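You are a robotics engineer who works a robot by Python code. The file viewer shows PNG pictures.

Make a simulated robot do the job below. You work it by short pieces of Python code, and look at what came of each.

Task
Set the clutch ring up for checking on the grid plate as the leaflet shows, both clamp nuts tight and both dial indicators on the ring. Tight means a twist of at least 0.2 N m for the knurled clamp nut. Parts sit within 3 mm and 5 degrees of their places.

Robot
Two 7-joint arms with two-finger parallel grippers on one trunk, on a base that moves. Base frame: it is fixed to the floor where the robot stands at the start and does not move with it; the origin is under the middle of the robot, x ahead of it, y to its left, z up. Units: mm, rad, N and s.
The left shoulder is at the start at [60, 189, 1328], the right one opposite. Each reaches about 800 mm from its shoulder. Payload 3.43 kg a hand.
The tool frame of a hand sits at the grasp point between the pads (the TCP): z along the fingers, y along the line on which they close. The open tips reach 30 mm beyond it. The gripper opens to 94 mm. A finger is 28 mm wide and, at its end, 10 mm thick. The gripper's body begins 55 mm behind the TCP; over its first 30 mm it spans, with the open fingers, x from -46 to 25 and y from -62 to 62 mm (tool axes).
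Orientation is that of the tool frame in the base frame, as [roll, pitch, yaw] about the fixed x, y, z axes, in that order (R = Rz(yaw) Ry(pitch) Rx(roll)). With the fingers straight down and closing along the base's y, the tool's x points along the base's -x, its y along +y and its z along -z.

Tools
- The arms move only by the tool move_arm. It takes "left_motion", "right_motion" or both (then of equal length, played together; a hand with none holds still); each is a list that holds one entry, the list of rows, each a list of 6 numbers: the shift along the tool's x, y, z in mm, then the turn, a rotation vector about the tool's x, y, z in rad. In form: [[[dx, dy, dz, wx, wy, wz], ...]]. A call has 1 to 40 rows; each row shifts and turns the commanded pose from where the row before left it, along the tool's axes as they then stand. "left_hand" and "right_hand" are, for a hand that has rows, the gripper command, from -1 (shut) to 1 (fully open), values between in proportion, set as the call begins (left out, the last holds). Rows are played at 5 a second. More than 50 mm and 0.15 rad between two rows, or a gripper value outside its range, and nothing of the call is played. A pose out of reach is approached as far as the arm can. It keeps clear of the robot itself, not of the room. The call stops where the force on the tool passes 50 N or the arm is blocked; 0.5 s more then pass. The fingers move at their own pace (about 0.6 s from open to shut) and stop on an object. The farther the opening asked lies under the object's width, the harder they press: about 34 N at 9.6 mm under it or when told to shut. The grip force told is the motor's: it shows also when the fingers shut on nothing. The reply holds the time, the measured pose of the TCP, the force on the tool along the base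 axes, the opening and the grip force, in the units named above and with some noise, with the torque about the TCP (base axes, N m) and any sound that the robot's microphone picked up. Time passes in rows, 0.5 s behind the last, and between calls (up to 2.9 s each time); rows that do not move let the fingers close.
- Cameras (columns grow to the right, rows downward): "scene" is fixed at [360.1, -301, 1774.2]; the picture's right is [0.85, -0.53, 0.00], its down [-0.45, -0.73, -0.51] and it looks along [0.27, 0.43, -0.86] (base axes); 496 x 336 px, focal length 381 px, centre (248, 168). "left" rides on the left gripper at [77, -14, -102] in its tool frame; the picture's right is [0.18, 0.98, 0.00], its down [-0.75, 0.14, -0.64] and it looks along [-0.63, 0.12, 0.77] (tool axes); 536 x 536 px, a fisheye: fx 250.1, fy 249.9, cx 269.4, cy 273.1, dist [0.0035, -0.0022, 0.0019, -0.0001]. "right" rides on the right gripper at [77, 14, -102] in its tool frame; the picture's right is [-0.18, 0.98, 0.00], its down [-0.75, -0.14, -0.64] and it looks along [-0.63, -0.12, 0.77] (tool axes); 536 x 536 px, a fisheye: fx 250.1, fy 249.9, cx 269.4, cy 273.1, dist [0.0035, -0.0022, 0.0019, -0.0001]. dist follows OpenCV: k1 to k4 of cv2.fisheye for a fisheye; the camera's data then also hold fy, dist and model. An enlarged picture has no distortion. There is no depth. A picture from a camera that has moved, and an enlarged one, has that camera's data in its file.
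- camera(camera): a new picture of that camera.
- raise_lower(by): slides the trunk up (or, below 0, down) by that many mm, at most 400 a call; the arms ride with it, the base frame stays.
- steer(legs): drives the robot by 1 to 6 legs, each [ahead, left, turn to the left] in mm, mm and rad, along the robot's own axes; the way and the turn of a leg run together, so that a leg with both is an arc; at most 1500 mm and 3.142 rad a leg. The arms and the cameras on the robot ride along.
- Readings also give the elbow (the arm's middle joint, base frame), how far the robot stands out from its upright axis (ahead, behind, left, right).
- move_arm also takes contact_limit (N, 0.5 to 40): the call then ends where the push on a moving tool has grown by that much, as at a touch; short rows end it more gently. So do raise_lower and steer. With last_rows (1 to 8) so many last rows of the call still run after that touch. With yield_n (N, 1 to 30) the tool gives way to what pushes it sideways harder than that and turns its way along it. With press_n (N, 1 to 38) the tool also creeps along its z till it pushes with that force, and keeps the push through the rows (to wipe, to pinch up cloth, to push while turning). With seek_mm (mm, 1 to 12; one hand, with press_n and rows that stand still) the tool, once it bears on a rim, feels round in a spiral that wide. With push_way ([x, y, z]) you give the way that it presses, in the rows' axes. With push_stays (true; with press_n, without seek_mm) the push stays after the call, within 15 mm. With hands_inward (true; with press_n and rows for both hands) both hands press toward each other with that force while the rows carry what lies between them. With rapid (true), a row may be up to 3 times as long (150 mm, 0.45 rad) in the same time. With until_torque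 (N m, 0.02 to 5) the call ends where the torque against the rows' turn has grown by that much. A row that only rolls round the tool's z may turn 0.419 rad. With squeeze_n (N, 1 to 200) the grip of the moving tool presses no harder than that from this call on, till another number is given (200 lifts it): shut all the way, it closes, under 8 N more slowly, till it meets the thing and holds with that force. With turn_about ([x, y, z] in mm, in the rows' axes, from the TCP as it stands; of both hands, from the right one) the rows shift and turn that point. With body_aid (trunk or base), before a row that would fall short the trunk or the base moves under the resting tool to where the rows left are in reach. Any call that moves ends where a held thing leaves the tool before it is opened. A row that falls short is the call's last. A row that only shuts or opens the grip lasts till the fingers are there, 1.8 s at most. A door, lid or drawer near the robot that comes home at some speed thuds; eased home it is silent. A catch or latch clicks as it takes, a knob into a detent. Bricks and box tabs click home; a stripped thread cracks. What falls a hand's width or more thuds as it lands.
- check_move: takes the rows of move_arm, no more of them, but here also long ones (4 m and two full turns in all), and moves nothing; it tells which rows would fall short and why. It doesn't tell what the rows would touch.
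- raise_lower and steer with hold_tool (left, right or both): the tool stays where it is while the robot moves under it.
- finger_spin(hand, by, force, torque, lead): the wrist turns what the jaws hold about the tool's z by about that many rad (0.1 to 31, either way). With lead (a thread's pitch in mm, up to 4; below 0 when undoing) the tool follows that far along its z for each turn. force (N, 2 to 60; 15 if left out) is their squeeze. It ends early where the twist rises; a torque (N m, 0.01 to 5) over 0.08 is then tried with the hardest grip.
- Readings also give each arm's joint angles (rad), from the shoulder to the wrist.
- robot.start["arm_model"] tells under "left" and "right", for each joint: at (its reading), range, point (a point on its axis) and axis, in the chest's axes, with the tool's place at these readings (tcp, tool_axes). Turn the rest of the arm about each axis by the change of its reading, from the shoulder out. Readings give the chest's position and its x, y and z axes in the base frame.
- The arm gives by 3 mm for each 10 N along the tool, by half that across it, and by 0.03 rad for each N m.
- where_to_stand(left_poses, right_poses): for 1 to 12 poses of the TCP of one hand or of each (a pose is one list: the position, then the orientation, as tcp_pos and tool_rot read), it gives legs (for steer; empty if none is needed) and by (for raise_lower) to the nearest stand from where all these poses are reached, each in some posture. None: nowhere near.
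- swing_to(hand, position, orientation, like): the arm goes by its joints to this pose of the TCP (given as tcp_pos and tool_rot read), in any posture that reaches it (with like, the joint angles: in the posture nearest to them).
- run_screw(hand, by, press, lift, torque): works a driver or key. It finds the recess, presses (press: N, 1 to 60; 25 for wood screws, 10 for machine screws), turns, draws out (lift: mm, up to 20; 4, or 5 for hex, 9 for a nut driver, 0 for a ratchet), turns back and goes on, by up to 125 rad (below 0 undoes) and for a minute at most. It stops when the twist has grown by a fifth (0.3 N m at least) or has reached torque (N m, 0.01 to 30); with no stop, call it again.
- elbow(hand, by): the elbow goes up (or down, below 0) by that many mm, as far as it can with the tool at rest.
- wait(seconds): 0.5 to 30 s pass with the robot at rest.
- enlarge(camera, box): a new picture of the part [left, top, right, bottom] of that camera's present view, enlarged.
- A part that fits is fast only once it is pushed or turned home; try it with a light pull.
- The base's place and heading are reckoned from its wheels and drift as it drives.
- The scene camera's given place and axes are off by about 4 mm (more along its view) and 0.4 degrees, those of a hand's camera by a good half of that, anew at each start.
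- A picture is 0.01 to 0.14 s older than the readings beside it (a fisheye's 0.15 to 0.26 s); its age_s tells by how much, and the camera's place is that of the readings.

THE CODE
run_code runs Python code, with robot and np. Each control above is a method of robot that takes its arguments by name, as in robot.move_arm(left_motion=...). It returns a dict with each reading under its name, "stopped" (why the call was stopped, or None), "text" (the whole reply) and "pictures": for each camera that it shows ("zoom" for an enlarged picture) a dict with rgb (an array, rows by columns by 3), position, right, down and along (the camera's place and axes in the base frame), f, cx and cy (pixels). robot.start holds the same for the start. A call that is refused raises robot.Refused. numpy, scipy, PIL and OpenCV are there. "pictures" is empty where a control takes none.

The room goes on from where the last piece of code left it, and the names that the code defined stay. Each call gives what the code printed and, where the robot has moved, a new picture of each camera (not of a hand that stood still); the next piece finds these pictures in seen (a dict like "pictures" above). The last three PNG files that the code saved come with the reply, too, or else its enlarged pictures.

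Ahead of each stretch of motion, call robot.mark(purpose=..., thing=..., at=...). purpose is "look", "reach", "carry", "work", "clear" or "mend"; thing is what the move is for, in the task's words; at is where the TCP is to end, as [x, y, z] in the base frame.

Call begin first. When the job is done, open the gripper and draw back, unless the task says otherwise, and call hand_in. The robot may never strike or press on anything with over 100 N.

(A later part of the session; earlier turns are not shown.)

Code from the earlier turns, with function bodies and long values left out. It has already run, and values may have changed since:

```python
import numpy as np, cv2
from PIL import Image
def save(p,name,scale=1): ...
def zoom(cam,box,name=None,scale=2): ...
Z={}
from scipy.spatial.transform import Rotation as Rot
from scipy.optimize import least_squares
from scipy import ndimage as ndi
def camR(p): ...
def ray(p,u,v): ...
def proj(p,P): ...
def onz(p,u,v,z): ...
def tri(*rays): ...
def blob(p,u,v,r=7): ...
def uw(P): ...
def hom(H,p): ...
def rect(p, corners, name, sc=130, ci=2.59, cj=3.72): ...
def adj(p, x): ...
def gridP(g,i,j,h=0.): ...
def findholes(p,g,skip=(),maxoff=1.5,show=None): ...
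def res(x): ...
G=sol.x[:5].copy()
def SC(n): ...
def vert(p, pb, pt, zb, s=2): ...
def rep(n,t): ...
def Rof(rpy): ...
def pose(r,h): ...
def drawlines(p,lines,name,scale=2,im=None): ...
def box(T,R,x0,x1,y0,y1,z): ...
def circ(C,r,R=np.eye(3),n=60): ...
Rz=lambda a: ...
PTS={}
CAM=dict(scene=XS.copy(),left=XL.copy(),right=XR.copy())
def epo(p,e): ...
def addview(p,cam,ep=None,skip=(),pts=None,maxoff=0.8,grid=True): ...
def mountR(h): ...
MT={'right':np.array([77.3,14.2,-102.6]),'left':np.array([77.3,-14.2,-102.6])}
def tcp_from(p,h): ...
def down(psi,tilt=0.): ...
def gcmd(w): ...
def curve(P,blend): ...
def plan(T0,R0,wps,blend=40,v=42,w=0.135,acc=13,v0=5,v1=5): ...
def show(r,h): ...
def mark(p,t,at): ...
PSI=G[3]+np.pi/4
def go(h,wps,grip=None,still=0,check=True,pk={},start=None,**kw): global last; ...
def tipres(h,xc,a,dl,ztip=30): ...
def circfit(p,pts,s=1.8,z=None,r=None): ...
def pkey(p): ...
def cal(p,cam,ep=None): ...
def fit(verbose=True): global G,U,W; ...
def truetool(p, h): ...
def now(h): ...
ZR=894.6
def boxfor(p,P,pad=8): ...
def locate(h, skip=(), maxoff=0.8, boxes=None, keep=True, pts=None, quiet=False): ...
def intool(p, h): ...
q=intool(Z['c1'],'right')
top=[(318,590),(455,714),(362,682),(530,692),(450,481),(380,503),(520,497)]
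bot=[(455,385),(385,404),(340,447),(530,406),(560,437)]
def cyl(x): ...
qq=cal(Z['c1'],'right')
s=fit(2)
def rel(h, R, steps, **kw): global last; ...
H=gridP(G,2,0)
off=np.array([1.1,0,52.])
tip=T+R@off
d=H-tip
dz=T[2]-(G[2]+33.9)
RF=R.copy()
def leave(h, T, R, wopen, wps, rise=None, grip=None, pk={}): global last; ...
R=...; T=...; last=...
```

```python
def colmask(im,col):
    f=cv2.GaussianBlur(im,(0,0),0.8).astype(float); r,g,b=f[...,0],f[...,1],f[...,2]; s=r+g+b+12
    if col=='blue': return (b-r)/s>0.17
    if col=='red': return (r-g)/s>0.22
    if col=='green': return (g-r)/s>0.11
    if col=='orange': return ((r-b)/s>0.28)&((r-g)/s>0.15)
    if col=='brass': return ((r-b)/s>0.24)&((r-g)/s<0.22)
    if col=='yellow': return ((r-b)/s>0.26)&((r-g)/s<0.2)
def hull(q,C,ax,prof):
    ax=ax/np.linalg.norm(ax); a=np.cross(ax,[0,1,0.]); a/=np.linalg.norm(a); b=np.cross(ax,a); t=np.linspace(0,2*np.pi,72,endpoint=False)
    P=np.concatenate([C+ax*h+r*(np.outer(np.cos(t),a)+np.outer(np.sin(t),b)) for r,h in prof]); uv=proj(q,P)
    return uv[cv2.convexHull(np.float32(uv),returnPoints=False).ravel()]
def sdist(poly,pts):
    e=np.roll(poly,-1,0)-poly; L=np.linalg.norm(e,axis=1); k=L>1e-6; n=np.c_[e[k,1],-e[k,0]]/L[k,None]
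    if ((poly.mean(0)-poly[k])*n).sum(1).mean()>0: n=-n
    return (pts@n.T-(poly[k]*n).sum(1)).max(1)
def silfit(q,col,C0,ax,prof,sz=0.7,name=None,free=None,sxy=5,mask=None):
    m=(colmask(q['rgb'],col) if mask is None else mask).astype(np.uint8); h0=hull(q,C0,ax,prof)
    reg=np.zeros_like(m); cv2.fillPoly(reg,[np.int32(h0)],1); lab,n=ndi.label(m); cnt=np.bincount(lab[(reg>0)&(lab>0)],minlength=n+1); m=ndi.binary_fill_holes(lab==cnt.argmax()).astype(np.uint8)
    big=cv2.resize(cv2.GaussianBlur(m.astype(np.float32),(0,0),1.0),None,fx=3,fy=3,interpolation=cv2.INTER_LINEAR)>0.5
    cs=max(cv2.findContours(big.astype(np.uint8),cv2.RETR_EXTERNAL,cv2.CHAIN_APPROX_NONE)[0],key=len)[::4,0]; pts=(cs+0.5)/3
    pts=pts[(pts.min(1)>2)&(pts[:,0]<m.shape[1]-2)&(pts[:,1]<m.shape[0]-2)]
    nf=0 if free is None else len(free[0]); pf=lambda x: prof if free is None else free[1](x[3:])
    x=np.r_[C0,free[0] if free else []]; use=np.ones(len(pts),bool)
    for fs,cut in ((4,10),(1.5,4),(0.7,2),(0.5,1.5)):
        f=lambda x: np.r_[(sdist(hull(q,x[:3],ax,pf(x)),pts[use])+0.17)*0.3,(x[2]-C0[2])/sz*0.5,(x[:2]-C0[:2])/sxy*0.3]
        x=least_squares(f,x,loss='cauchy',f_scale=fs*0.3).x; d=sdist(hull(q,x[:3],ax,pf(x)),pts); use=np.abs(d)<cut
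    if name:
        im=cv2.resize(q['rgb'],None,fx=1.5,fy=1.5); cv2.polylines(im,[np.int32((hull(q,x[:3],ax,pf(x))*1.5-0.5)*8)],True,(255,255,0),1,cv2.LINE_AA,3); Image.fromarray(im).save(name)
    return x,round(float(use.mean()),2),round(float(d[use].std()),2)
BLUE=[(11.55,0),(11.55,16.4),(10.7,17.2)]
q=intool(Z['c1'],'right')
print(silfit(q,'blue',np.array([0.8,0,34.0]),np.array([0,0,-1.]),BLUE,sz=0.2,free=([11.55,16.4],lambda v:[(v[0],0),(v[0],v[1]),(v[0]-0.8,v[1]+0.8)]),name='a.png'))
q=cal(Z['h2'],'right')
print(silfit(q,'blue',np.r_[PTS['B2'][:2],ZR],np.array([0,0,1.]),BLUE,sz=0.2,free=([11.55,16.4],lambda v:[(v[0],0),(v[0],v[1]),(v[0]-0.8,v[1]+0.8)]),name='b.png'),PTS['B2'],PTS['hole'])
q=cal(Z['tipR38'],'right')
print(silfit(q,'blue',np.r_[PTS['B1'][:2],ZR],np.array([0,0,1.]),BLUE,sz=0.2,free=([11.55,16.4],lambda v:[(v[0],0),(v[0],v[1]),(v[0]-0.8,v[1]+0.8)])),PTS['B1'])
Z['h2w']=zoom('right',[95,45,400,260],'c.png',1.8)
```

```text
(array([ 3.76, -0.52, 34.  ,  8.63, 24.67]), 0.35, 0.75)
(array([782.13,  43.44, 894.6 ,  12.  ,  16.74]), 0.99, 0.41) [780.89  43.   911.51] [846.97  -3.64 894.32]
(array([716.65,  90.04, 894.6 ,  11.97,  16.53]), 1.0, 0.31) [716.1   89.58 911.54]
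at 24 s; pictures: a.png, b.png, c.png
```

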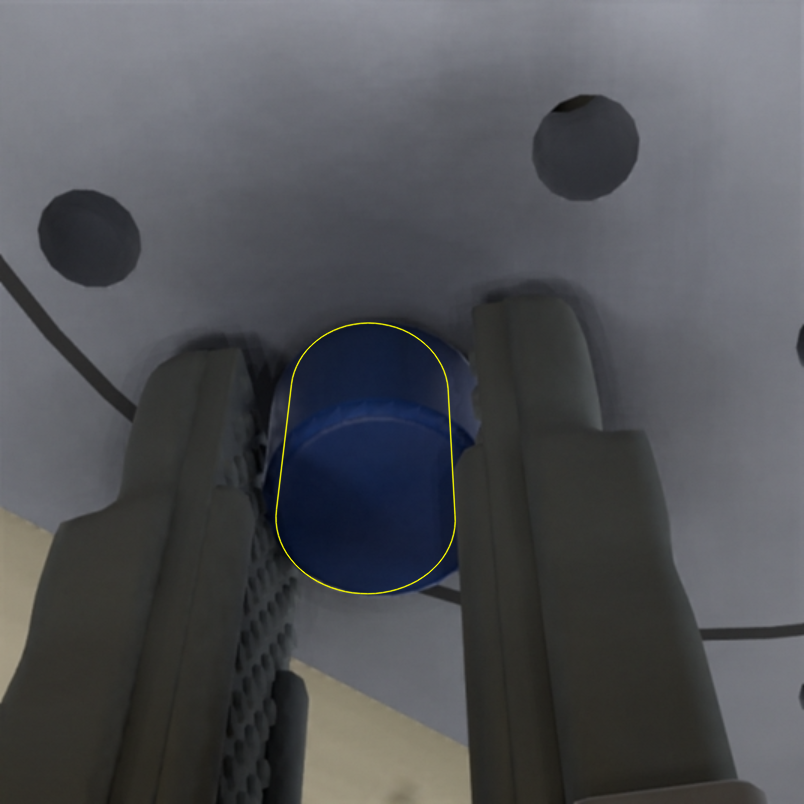

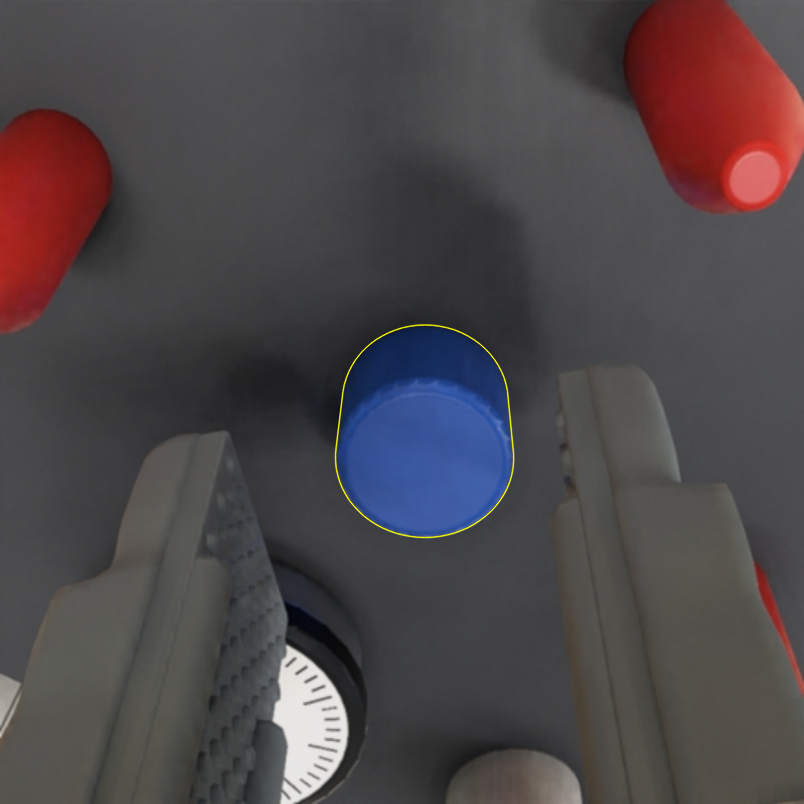

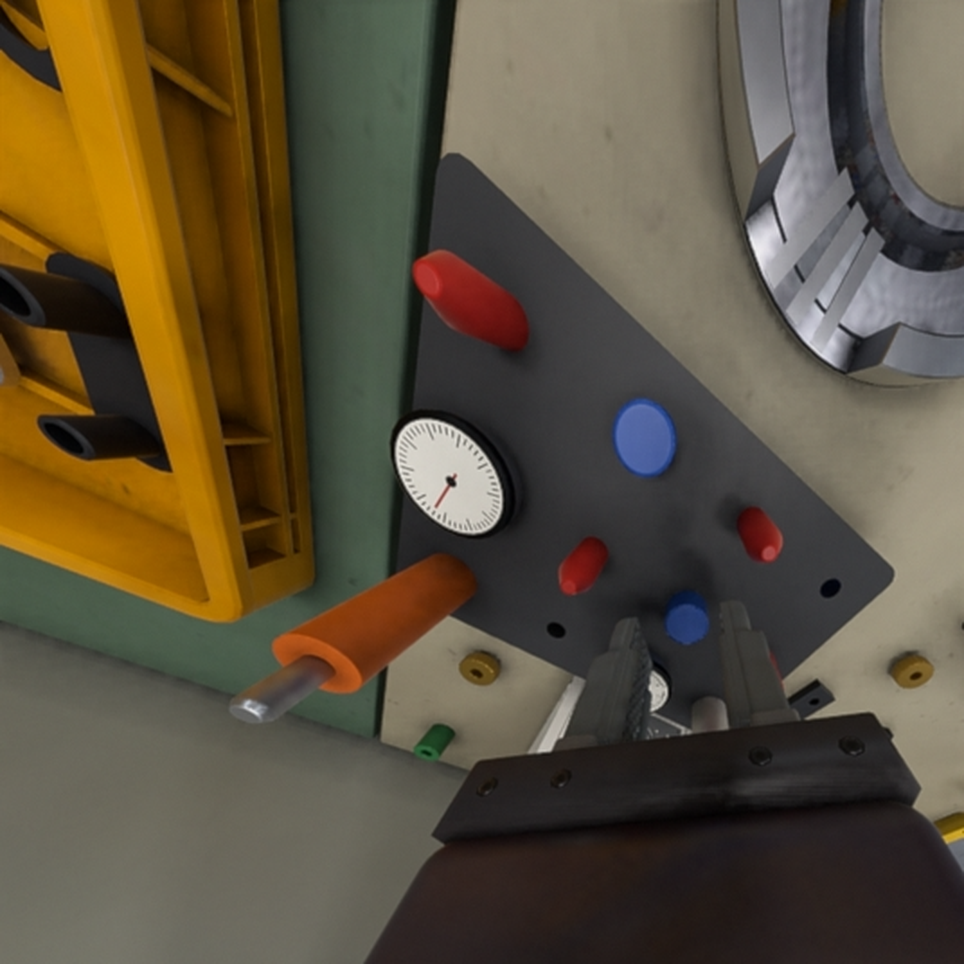

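```python
BLUE=[(11.97,0),(11.97,16.6),(11.2,17.4)]
UP=np.array([0,0,1.])
def zoomat(h,P,rad=45,name=None,sc=1.8):
    p0=robot.camera(camera=h)['pictures'][h]; c=proj(cal(p0,h),P); c=np.clip(c,rad,536-rad)
    return zoom(h,[int(c[0]-rad),int(c[1]-rad),int(c[0]+rad),int(c[1]+rad)],name,sc)
def seeitem(h,col,C0,prof,rad=50,name=None,**kw):
    p=zoomat(h,C0+[0,0,prof[-1][1]/2],rad); x,u,e=silfit(cal(p,h),col,C0,UP,prof,name=name,**kw); T,R=truetool(p,h)
    o=R.T@(x[:3]-T); print('item',x,'in tool',o,'fit',u,e); return x,o,u
def shut(h,**kw):
    global last
    last=robot.move_arm(**{h+'_motion':[[[0.]*6]],h+'_hand':-1},**kw); return show(last,h)
def opento(h,w):
    global last
    last=robot.move_arm(**{h+'_motion':[[[0.]*6]],h+'_hand':gcmd(w)}); return show(last,h)
RF=Rot.from_rotvec([-0.001,-0.002,0]).as_matrix()@down(0.966); print(RF[:,2])
C=np.array([781.7,43.0,ZR]); gp=C+[0,0,34]
mark('reach','blue rest pad',gp)
T,R=go('right',[(gp+[0,0,18],None),(gp,None)],start=(T,RF),pk=dict(v=25))
x,off,u=seeitem('right','blue',C,BLUE,sz=0.4,name='b.png')
if abs(off[1])<1.3 and u>0.6:
    T,R=shut('right')
    H=gridP(G,-1,2); off[1]=0; hov=H-RF@off+[0,0,30]
    mark('carry','blue rest pad',H-RF@off)
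    T,R=go('right',[(np.r_[T[:2],1008],None),(np.r_[hov[:2],1008],None),(hov,None)],start=(T,RF),pk=dict(blend=45,v0=3,acc=10))
    T,R=locate('right'); print('err',T-hov)
    Z['c1']=zoom('right',[205,170,335,290],'a.png',1.8)
```

```text
[ 0. -0. -1.]
t=25.3 right T=[784.29  45.42 927.88] uw=[779.69 -96.23 927.88] psi=0.9657 z=[0.0052, -0.0056, -1.0] F=[0.3, 0.2, 0.6] M=[-0.02, 0.01, -0.01] w=36.9 gf=0.0 chest=1283.6 stop=None
    ["right joints allow a turn about the tool's z of: [3.665, -2.094]"]
item [784.67  44.12 893.17] in tool [ 0.8  -0.79 34.72] fit 0.91 0.68
t=25.9 right T=[784.23  45.41 927.95] uw=[779.63 -96.23 927.95] psi=0.9657 z=[0.0047, -0.0057, -1.0] F=[1.0, -0.6, 0.2] M=[-0.03, -0.01, 0.01] w=22.7 gf=33.7 chest=1283.7 stop=None
    ["right joints allow a turn about the tool's z of: [3.665, -2.094]"]
t=30.7 right T=[482.32 397.36 938.76] uw=[545.86 304.24 938.76] psi=0.9669 z=[0.0043, -0.005, -1.0] F=[-0.1, 0.6, -0.6] M=[0.0, -0.05, -0.01] w=22.7 gf=34.1 chest=1284.0 stop=None
    ["right joints allow a turn about the tool's z of: [2.618, -3.316]"]
holes [22, 10] rms 0.11 dv [ 0.78  0.11 -1.17] [-0.9  -2.34 -0.57] T [481.58 397.29 939.81] z [0.0064, -0.0059, -1.0] psi 0.9659
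err [-2.3  -0.48 -1.29]
at 31 s; pictures: scene, right, b.png, a.png
```

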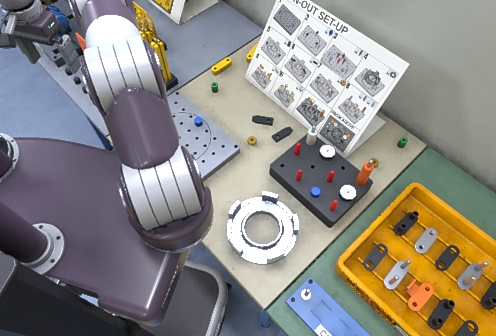

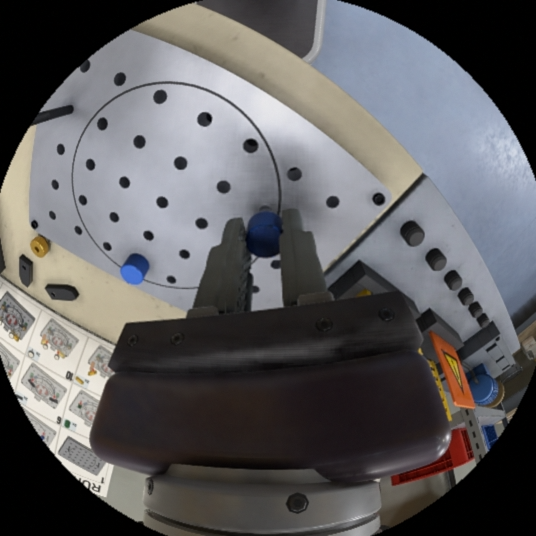

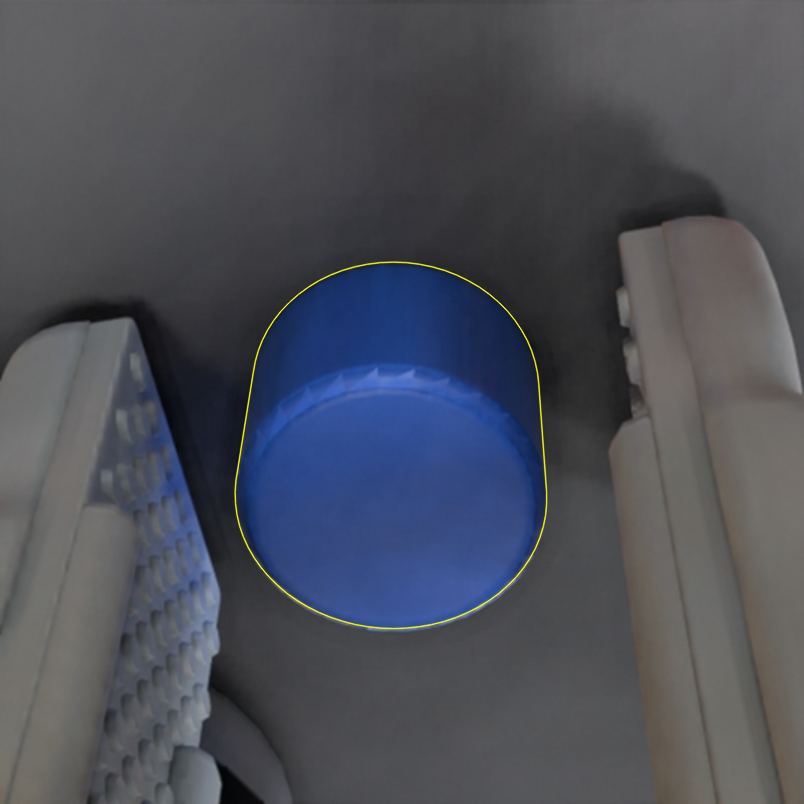

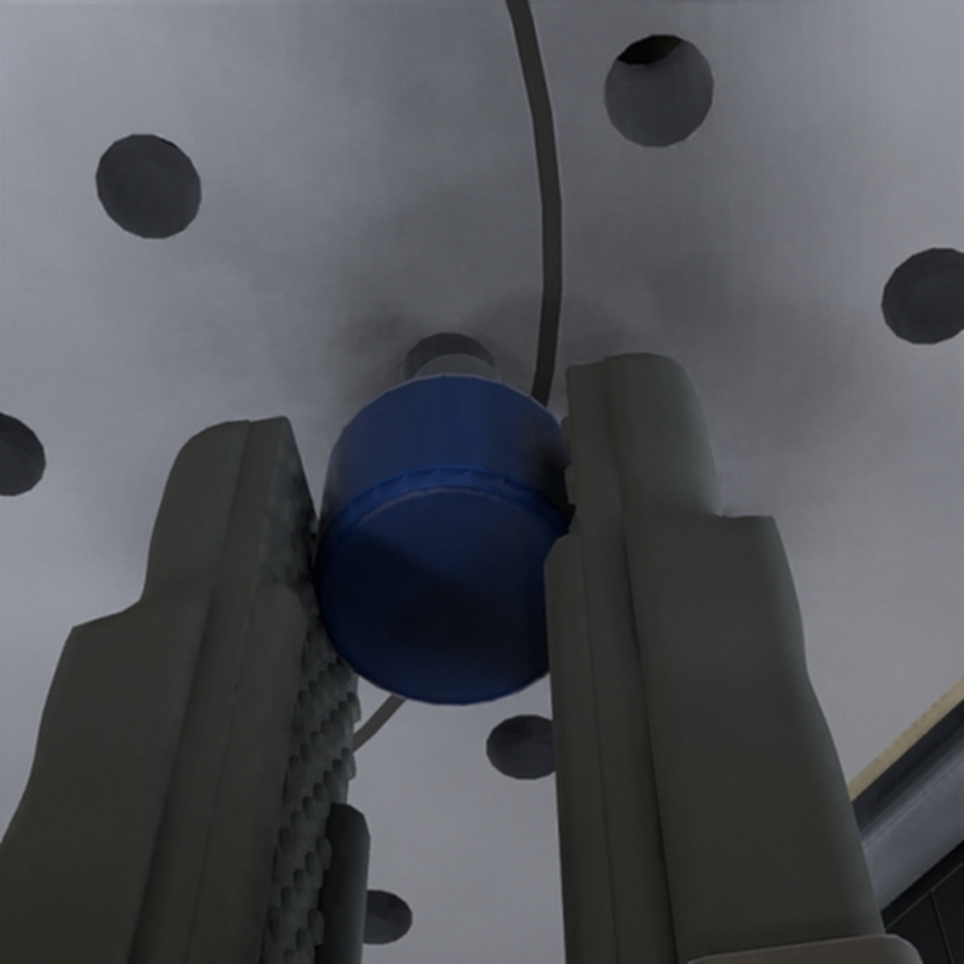

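```python
def inhand(h,col,off,prof,name=None,rad=60):
    # x of a held round part for its known depth, from the near and far edge of its outline
    p0=robot.camera(camera=h)['pictures'][h]; c=proj(intool(p0,h),np.array(off)-[0,0,prof[-1][1]/2]); p=zoom(h,[int(c[0]-rad),int(c[1]-rad),int(c[0]+rad),int(c[1]+rad)])
    q=intool(p,h); m=colmask(p['rgb'],col); hl=hull(q,np.array(off,float),-UP,prof); out=[]
    for sgn,pt in ((-1,hl[hl[:,1].argmin()]),(1,hl[hl[:,1].argmax()])):
        u=int(pt[0]); v=int(pt[1]); colm=m[max(0,v-25):v+25,u-3:u+4].mean(1); 
        ve=max(0,v-25)+((1-colm).sum() if sgn<0 else colm.sum())
        h1=hull(q,np.array(off,float)+[1,0,0],-UP,prof); v1=h1[:,1].min() if sgn<0 else h1[:,1].max()
        out.append(off[0]+(ve-pt[1])/(v1-pt[1]))
    if name:
        im=cv2.resize(p['rgb'],None,fx=1.5,fy=1.5); cv2.polylines(im,[np.int32((hull(q,np.array([np.mean(out),off[1],off[2]]),-UP,prof)*1.5-0.5)*8)],True,(255,255,0),1,cv2.LINE_AA,3); Image.fromarray(im).save(name)
    print('in hand x (near edge, far edge)',np.round(out,2)); return np.mean(out)
def insert(h,T,R,off,H,gap,over=2.5,lim=7,step=5.):
    # off: the part's seat point in the tool frame; H: where it is to sit; gap: free fall before the parts meet
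    d=H-(T+R@np.array(off)); print('to seat',d); dz=-d[2]+over
    a=max(gap-3.5,0); st=[[d[0],d[1],-a*0.4],[0,0,-a*0.6],[0,0,-1.5],[0,0,-2],[0,0,-2.5]]
    rest=dz-a-6-3.5; n=max(1,int(np.ceil(rest/step))); st+=[[0,0,-rest/n]]*n+[[0,0,-2],[0,0,-1.5]]
    rel(h,R,st,contact_limit=lim); T,R=locate(h); e=T+R@np.array(off)-H; print('seat error',e); return T,R,e
off=np.array([1.2,0,34.2]); off[0]=inhand('right','blue',off,BLUE,'b.png')
T,R=now('right')
T,R,e=insert('right',T,R,off,gridP(G,-1,2),gap=T[2]-G[2]-off[2]-19.5)
```

```text
in hand x (near edge, far edge) [1.11 1.58]
to seat [  2.46   1.09 -29.23]
t=33.2 right T=[484.52 399.71 910.65] uw=[548.45 306.16 910.65] psi=0.9662 z=[0.0049, -0.004, -1.0] F=[-0.1, 1.5, -0.9] M=[0.05, 0.0, 0.01] w=22.7 gf=33.8 chest=1284.0 stop=None
    ["right joints allow a turn about the tool's z of: [2.618, -3.316]"]
holes [22, 10] rms 0.13 dv [-0.87 -0.29 -2.18] [-1.95 -0.62 -0.08] T [484.18 398.05 912.3 ] z [0.0066, -0.003, -1.0] psi 0.9659
seat error [ 0.15 -0.24  1.72]
at 33 s; pictures: scene, right, b.png
```

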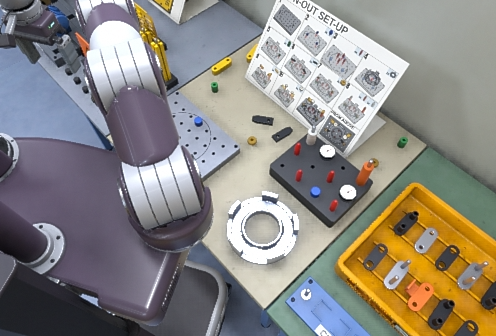

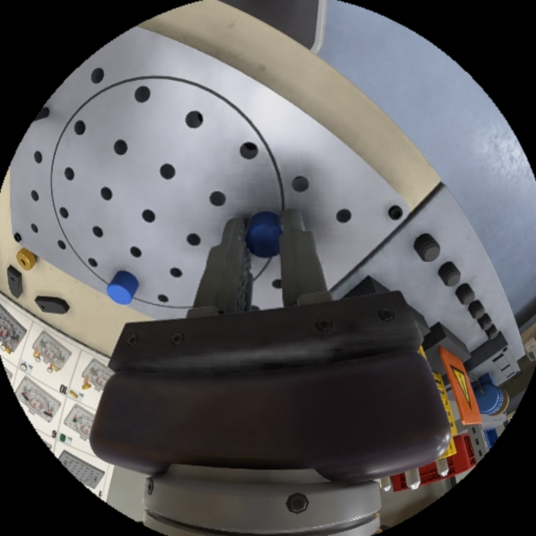

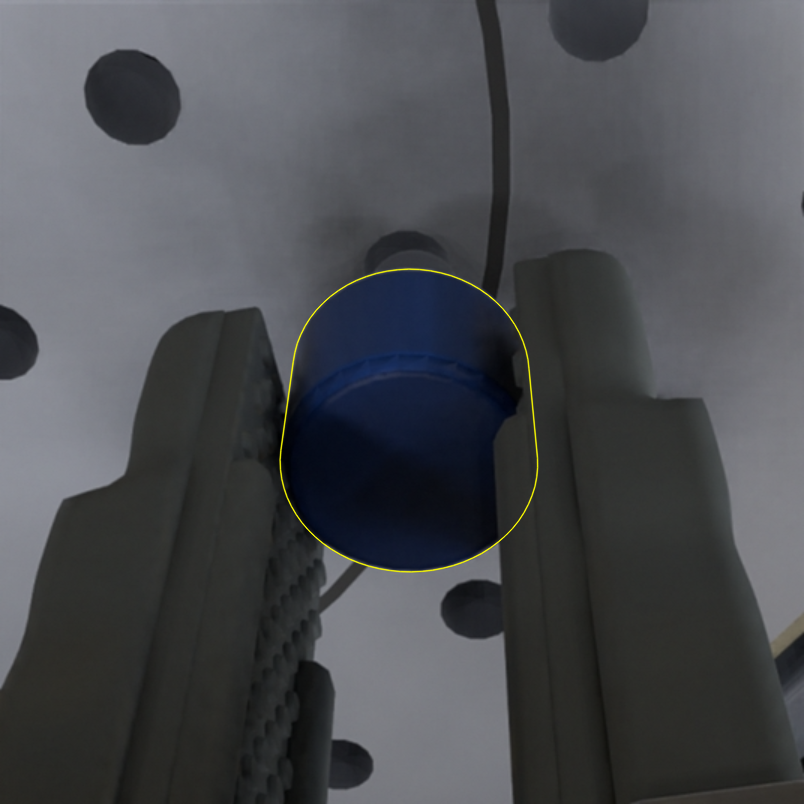

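```python
mark('work','blue rest pad',T-[0,0,1.7])
T,R=rel('right',R,[[0,0,-2],[0,0,-1.5],[0,0,-1.2]],contact_limit=6)
T,R=locate('right'); e=T+R@off-gridP(G,-1,2); print('seat error',e)
def level(R,psi,k=0.7):
    # a wanted orientation that takes out most of the lean
    return (Rot.from_matrix(R)*Rot.from_rotvec(k*Rot.from_matrix(R.T@down(psi)).as_rotvec())).as_matrix()
if e[2]<1.0:
    mark('clear','blue rest pad',T+[0,0,60])
    opento('right',37)
    C=np.r_[PTS['B3'][:2],ZR]; gp=C+[0,0,41]
    mark('reach','blue rest pad',gp-[0,0,7])
    T,R=go('right',[(np.r_[T[:2],1000],None),(np.r_[gp[:2],1000],level(R,PSI)),(gp,None)],start=(T,R),pk=dict(blend=40,v1=3,acc=11))
    print('err',T-gp)
    x,off,u=seeitem('right','blue',C,BLUE,sz=0.4,name='b.png')
```

```text
t=34.4 right T=[484.77 399.81 910.32] uw=[548.71 306.21 910.32] psi=0.9661 z=[0.0043, -0.004, -1.0] F=[-0.8, 0.6, 0.2] M=[0.08, 0.02, 0.03] w=22.7 gf=34.3 chest=1284.0 stop=stopped in row 3 (right hand): the force on the tool changed by as much as was asked; the commanded pose now lies on the row's line, as far along as the tool got
    ["right joints allow a turn about the tool's z of: [2.618, -3.316]", "stopped in row 3 (right hand): the force on the tool changed by as much as was asked; the commanded pose now lies on the row's line, as far along as the tool got"]
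holes [22, 10] rms 0.13 dv [-0.95 -0.33 -0.77] [ 2.12 -1.02 -1.37] T [484.85 398.35 910.53] z [0.004, -0.0067, -1.0] psi 0.9665
seat error [ 0.73 -0.06 -0.04]
t=35.0 right T=[484.86 399.9  910.36] uw=[548.82 306.28 910.36] psi=0.9661 z=[0.0042, -0.0051, -1.0] F=[-0.3, 0.3, -0.3] M=[0.03, 0.01, 0.0] w=36.7 gf=0.0 chest=1284.0 stop=None
    ["right joints allow a turn about the tool's z of: [2.618, -3.316]"]
t=39.5 right T=[737.59 -24.26 933.82] uw=[ 721.22 -156.39  933.82] psi=0.9684 z=[0.0048, 0.0028, -1.0] F=[-0.4, 0.2, 0.5] M=[0.0, 0.0, -0.01] w=36.7 gf=0.1 chest=1283.0 stop=None
    ["right joints allow a turn about the tool's z of: [4.014, -1.92]"]
err [ 1.08 -0.64 -1.78]
item [737.94 -23.44 893.67] in tool [-0.68  0.27 40.16] fit 0.93 0.68
at 40 s; pictures: scene, right, b.png
```

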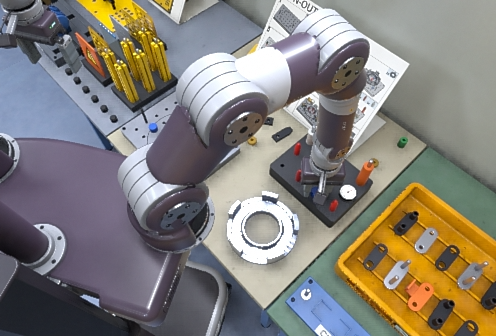

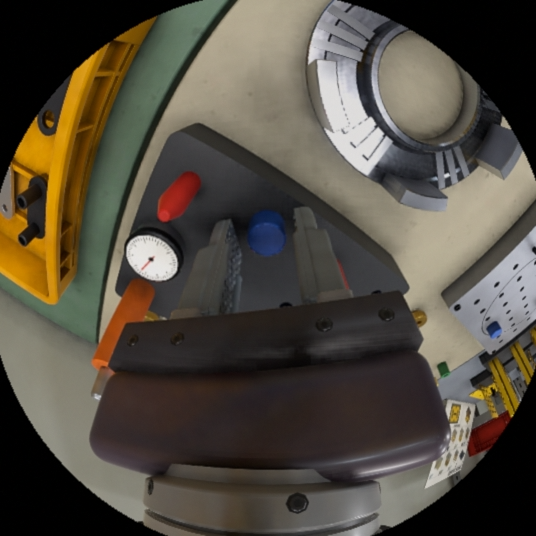

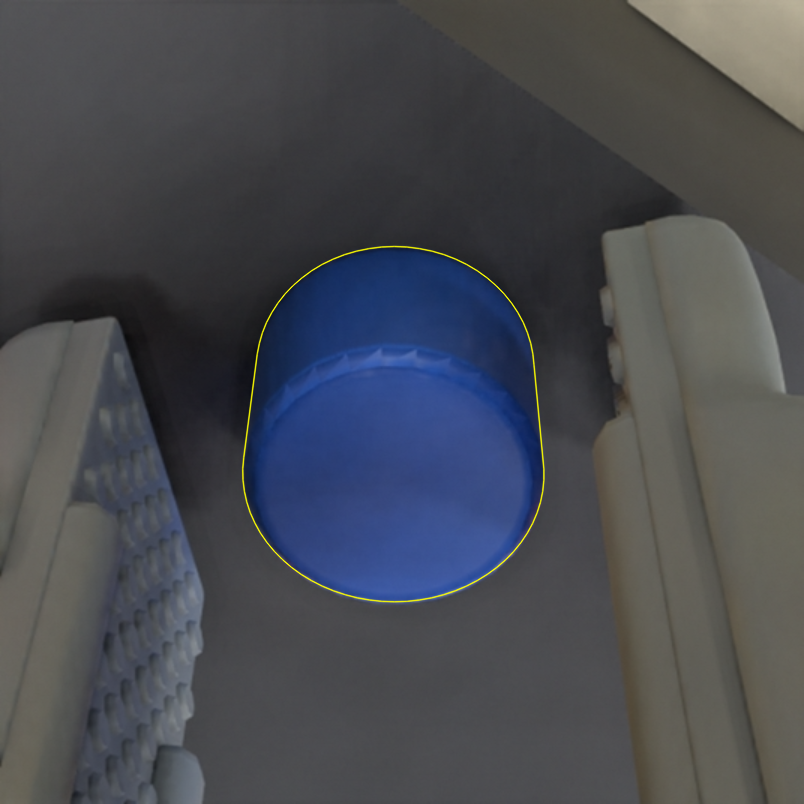

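```python
RF=down(0.966)
def settle(h,col,C,prof,off,zt,name=None):
    R=now(h)[1]; d=R@np.array([off[0]*0.6,off[1],off[2]-zt])
    rel(h,R,[d*0.6,d*0.4]); return seeitem(h,col,C,prof,sz=0.4,name=name)
x,off,u=settle('right','blue',C,BLUE,off,33.5)
assert abs(off[1])<1.3 and u>0.6 and off[2]<37
T,R=shut('right')
H=gridP(G,-1,-2); off[1]=0; off[2]-=0.5; hov=H-RF@off+[0,0,30]
mark('carry','blue rest pad',H-RF@off)
T,R=go('right',[(np.r_[T[:2],1010],None),(np.r_[hov[:2],1010],None),(hov,None)],start=(T,RF),pk=dict(blend=42,v0=3,acc=10,v1=3))
T,R=locate('right'); print('err',T-hov)
off[0]=inhand('right','blue',off,BLUE,'b.png')
```

```text
t=40.2 right T=[737.77 -22.55 925.43] uw=[ 721.71 -154.73  925.43] psi=0.9686 z=[0.0047, 0.0048, -1.0] F=[-0.6, 0.0, 0.1] M=[0.0, 0.01, -0.04] w=36.7 gf=0.0 chest=1283.0 stop=None
    ["right joints allow a turn about the tool's z of: [4.363, -1.92]"]
item [738.79 -23.83 891.17] in tool [ 0.71 -1.53 34.26] fit 0.89 0.67
Traceback (most recent call last):
  File "code39", line 7, in <module>
    assert abs(off[1])<1.3 and u>0.6 and off[2]<37
           ^^^^^^^^^^^^^^^^^^^^^^^^^^^^^^^^^^^^^^^
AssertionError
at 40 s; pictures: scene, right, 155_zoom.png
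```

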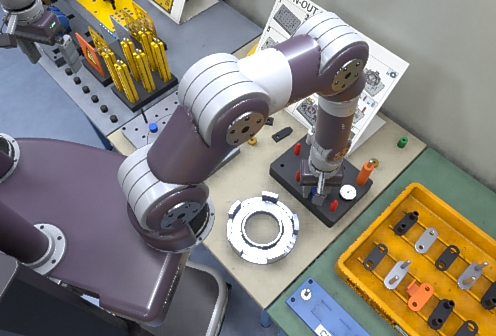

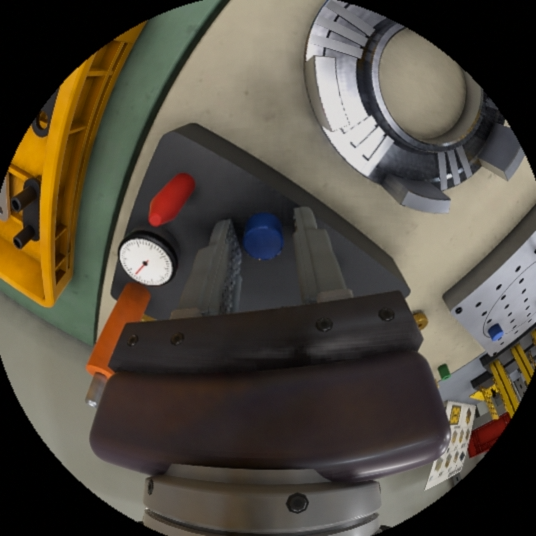

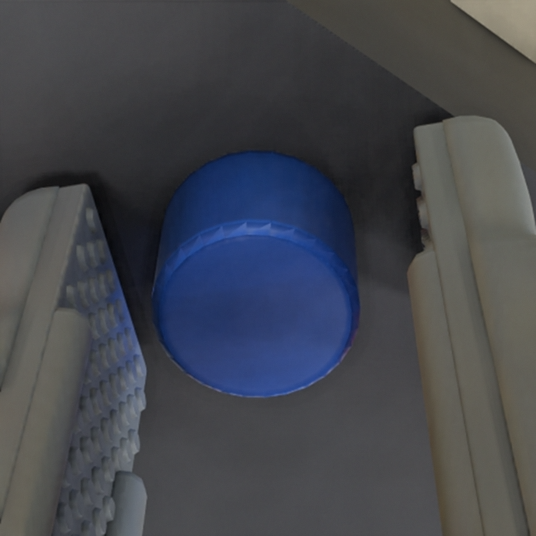

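```python
T,R=locate('right',keep=False); zt_=T[2]-ZR; print('depth in tool',zt_)
last=robot.move_arm(right_motion=[[[0,-1.0,0,0,0,0]]],right_hand=-1); T,R=show(last,'right')
T,R=locate('right',keep=False); zt_=(zt_+T[2]-ZR)/2
off=np.array([1.5,0,zt_]); print(off)
H=gridP(G,-1,-2); hov=H-RF@off+[0,0,30]
mark('carry','blue rest pad',H-RF@off)
T,R=go('right',[(np.r_[T[:2],1010],None),(np.r_[hov[:2],1010],None),(hov,None)],start=(T,RF),pk=dict(blend=42,v0=3,acc=10,v1=3))
T,R=locate('right'); print('err',T-hov)
off[0]=inhand('right','blue',off,BLUE,'b.png')
```

```text
holes [15] rms 0.26 dv [ 1.13  1.54 -2.7 ] [ 0.67 -1.28  0.41] T [736.63 -22.32 928.43] z [0.0048, 0.0038, -1.0] psi 0.9675
depth in tool 33.83275518941002
t=41.2 right T=[739.21 -22.35 925.59] uw=[ 723.17 -154.8   925.59] psi=0.9688 z=[0.0043, 0.0027, -1.0] F=[-0.2, -0.1, 0.1] M=[0.0, -0.01, -0.03] w=22.8 gf=34.0 chest=1283.0 stop=None
    ["right joints allow a turn about the tool's z of: [4.014, -1.92]"]
holes [13] rms 0.26 dv [ 1.   -0.05 -1.22] [-0.1   0.48  1.35] T [737.87 -22.17 926.49] z [0.0035, 0.0037, -1.0] psi 0.9681
[ 1.5   0.   32.86]
t=45.4 right T=[507.77 256.74 939.92] uw=[545.64 161.34 939.92] psi=0.9676 z=[0.0042, 0.0033, -1.0] F=[-0.1, -0.2, -1.3] M=[0.03, -0.02, 0.01] w=22.8 gf=33.6 chest=1282.4 stop=None
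    ["right joints allow a turn about the tool's z of: [5.585, -5.934]"]
holes [6, 7] rms 0.15 dv [ 0.52  0.7  -0.54] [ 0.1  -1.09 -0.92] T [507.63 257.13 940.78] z [0.0051, 0.0022, -1.0] psi 0.9676
err [-2.5   0.02  1.54]
in hand x (near edge, far edge) [0.56 1.03]
at 45 s; pictures: scene, right, b.png
```

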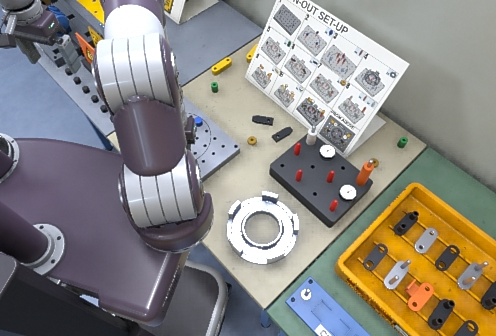

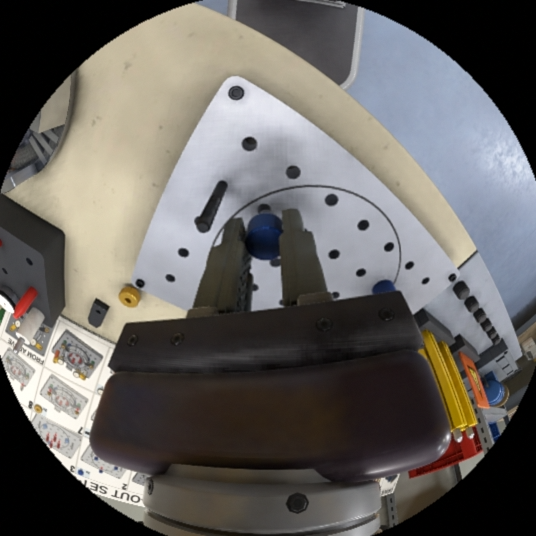

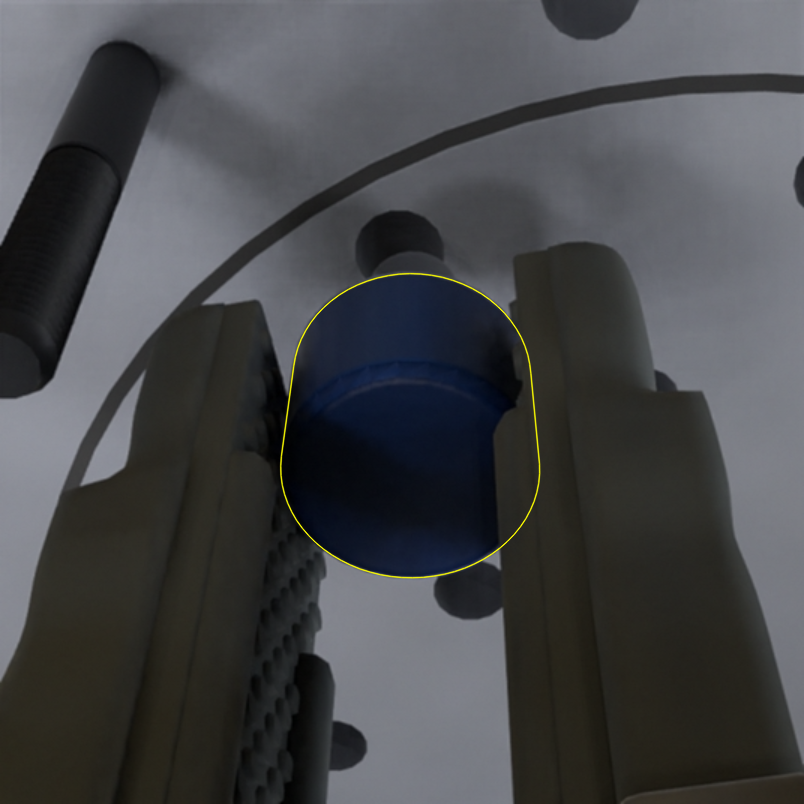

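```python
T,R=now('right')
T,R,e=insert('right',T,R,off,gridP(G,-1,-2),gap=T[2]-G[2]-off[2]-19.5,over=5.5)
```

```text
to seat [  1.93  -0.67 -31.54]
t=47.1 right T=[508.94 254.89 928.62] uw=[546.46 159.3  928.62] psi=0.9694 z=[0.0029, 0.0028, -1.0] F=[0.0, -0.9, -0.7] M=[0.02, -0.01, 0.03] w=22.8 gf=34.8 chest=1282.4 stop=stopped in row 6 (right hand): the force on the tool changed by as much as was asked; the commanded pose now lies on the row's line, as far along as the tool got
    ["right joints allow a turn about the tool's z of: [5.585, -5.934]", "stopped in row 6 (right hand): the force on the tool changed by as much as was asked; the commanded pose now lies on the row's line, as far along as the tool got"]
holes [7, 7] rms 0.17 dv [-1.01  0.86 -0.34] [-0.46 -2.74  0.17] T [510.25 254.26 929.47] z [0.0047, 0.0017, -1.0] psi 0.9675
seat error [ 0.67 -2.23 20.23]
at 47 s; pictures: scene, right, 176_zoom.png, 177_zoom.png
```

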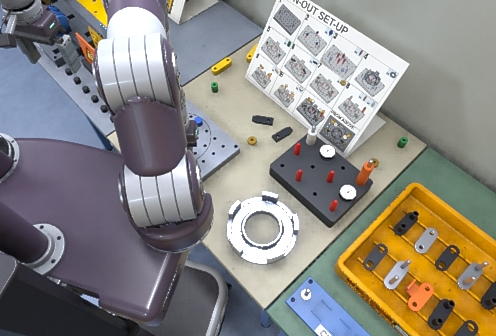

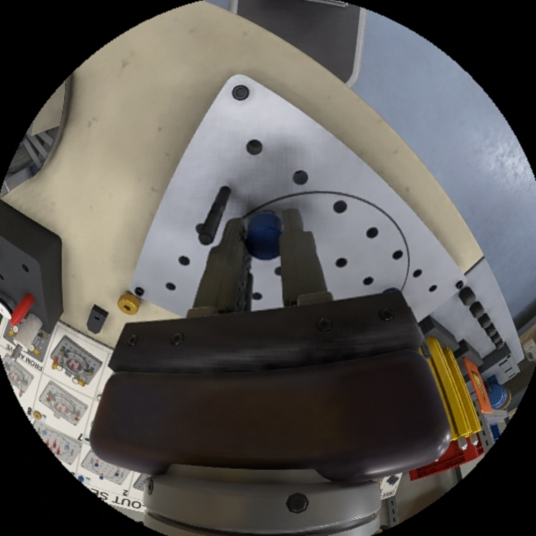

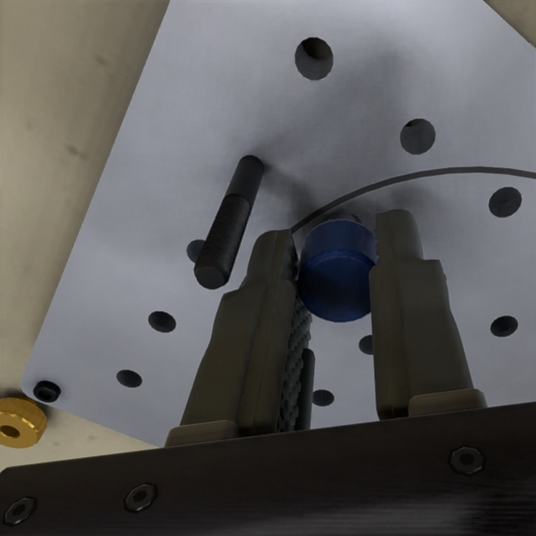

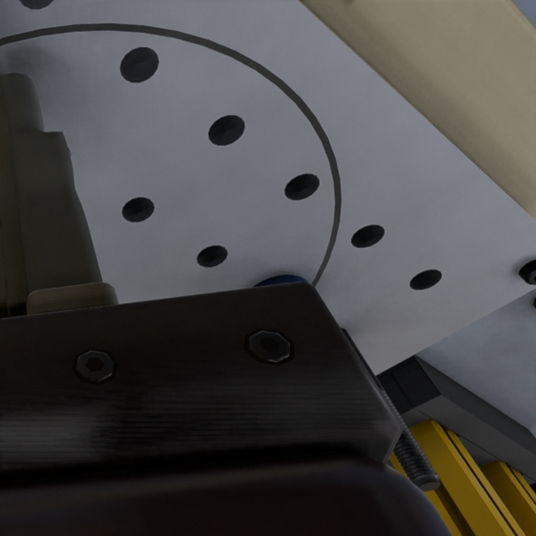

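```python
H=gridP(G,-1,-2)
mark('work','blue rest pad',H-R@off)
d=-e.copy(); d[2]=0
T,R=rel('right',R,[d*0.5,d*0.5]+[[0,0,0]]*7,press_n=5)
T,R=locate('right'); e=T+R@off-H; print('seat error',e)
```

```text
t=49.1 right T=[509.17 256.85 918.91] uw=[547.03 161.19 918.91] psi=0.9682 z=[0.0035, 0.002, -1.0] F=[1.2, -0.5, -0.7] M=[0.03, -0.02, -0.02] w=22.8 gf=34.6 chest=1282.4 stop=None
    ["right joints allow a turn about the tool's z of: [5.585, -5.934]"]
holes [5, 7] rms 0.56 dv [-0.22  2.04 -1.65] [-0.03 -1.41 -0.07] T [509.8  256.91 921.49] z [0.0043, 0.0013, -1.0] psi 0.9673
seat error [ 0.21  0.41 12.25]
at 49 s; pictures: scene, right, 182_zoom.png, 183_zoom.png
```

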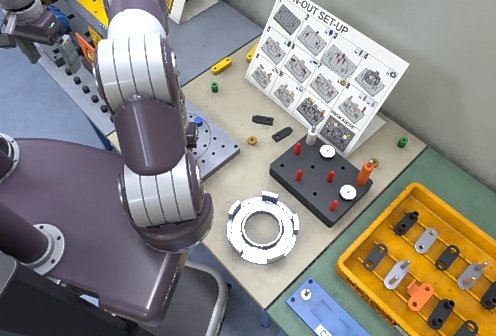

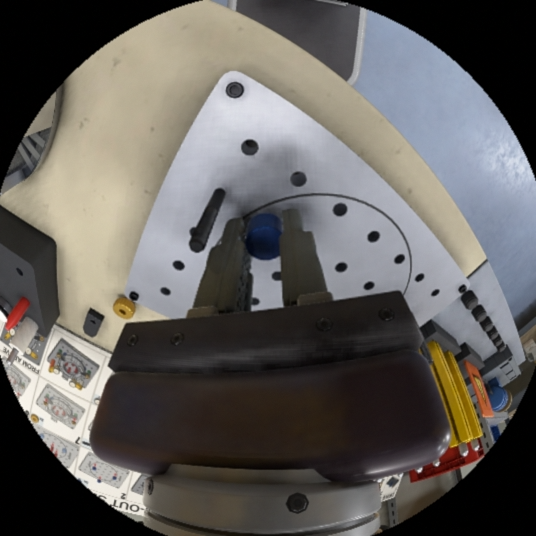

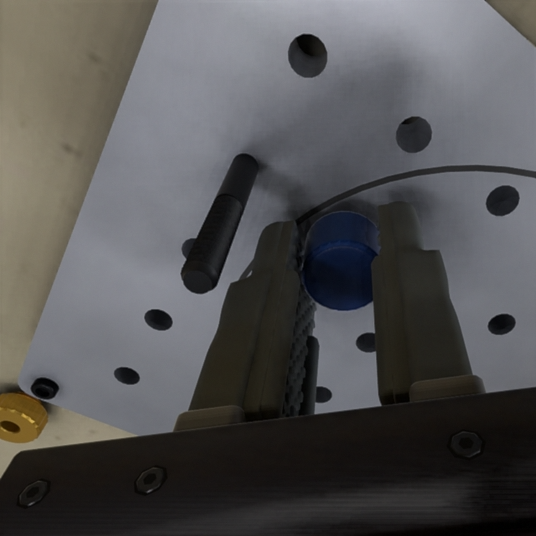

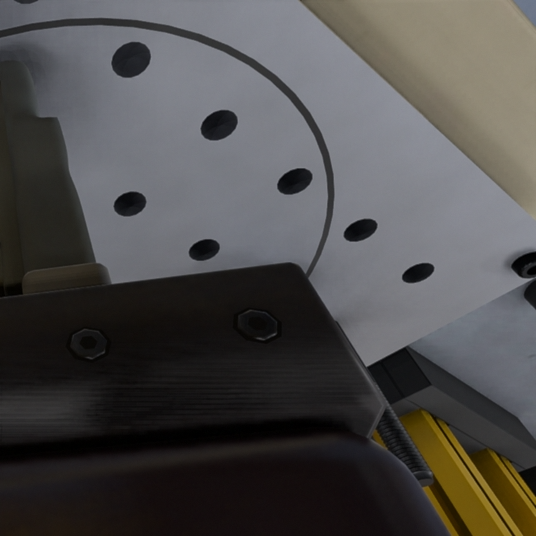

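```python
T,R=rel('right',R,[[0,0,-4],[0,0,-4],[0,0,-2.5],[0,0,-2],[0,0,-1.5],[0,0,-1.5]],contact_limit=7)
T,R=locate('right'); e=T+R@off-H; print('seat error',e)
RED=[(7.5,0),(7.5,35),(3.3,46)]
q=cal(Z['h2w'],'right')
for n in ('R2','R3','R4'):
    print(n,silfit(q,'red',np.r_[PTS[n][:2],ZR],UP,RED,sz=0.1,free=([7.5,35,3.3,45],lambda v:[(v[0],0),(v[0],v[1]),(v[2],v[3])]),name='a.png'),PTS[n])
if e[2]<1.2:
    mark('clear','blue rest pad',T+[0,0,60])
    opento('right',34)
    C=np.r_[PTS['R2'][:2],ZR]; gp=C+[0,0,50]
    mark('reach','red locating pin',gp)
    T,R=go('right',[(np.r_[T[:2],1010],None),(np.r_[gp[:2],1010],level(R,PSI)),(gp,None)],start=(T,R),pk=dict(blend=35,v1=3,acc=11),still=2)
    print('err',T-gp); T,R=locate('right',keep=False)
    p=zoomat('right',C+[0,0,23],60,'b.png')
```

```text
t=50.9 right T=[508.68 257.4  907.46] uw=[546.65 161.82 907.46] psi=0.9687 z=[0.0039, 0.0042, -1.0] F=[1.2, 0.4, -0.4] M=[0.04, -0.01, 0.03] w=22.8 gf=33.7 chest=1282.3 stop=stopped in row 6 (right hand): the force on the tool changed by as much as was asked; the commanded pose now lies on the row's line, as far along as the tool got
    ["right joints allow a turn about the tool's z of: [5.585, -5.934]", "stopped in row 6 (right hand): the force on the tool changed by as much as was asked; the commanded pose now lies on the row's line, as far along as the tool got"]
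holes [4, 0] rms 0.56 dv [-0.68  1.25 -0.62] [ 0.14 -1.73  0.34] T [509.7  257.14 908.73] z [0.0046, 0.0033, -1.0] psi 0.9674
seat error [ 0.12  0.71 -0.52]
R2 (array([727.32,  33.53, 894.6 ,   7.14,  30.96,   5.24,  40.19]), 1.0, 0.16) [727.28  33.18 939.11]
R3 (array([793.16, -13.23, 894.6 ,   7.59,  29.92,   3.5 ,  44.51]), 1.0, 0.21) [792.14 -13.56 939.47]
R4 (array([748.07, -80.11, 894.6 ,   7.36,  31.79,   3.72,  44.97]), 1.0, 0.36) [747.47 -80.34 940.07]
t=51.5 right T=[508.33 257.49 907.87] uw=[546.32 161.97 907.87] psi=0.9688 z=[0.0045, 0.004, -1.0] F=[-0.2, -0.4, -0.6] M=[0.0, 0.01, 0.02] w=33.7 gf=0.1 chest=1282.5 stop=None
    ["right joints allow a turn about the tool's z of: [5.585, -5.934]"]
t=55.4 right T=[729.28  33.62 943.37] uw=[723.46 -97.96 943.37] psi=0.9700 z=[0.0007, -0.0012, -1.0] F=[0.4, 0.1, -0.2] M=[0.01, -0.02, -0.01] w=33.7 gf=0.0 chest=1280.6 stop=None
    ["right joints allow a turn about the tool's z of: [3.84, -2.094]"]
err [ 2.    0.44 -1.23]
holes [21] rms 0.14 dv [-0.23 -0.87 -0.35] [-0.16  0.11 -0.23] T [728.82  32.84 943.1 ] z [0.0009, -0.0011, -1.0] psi 0.9702
at 55 s; pictures: scene, right, a.png, b.png
```

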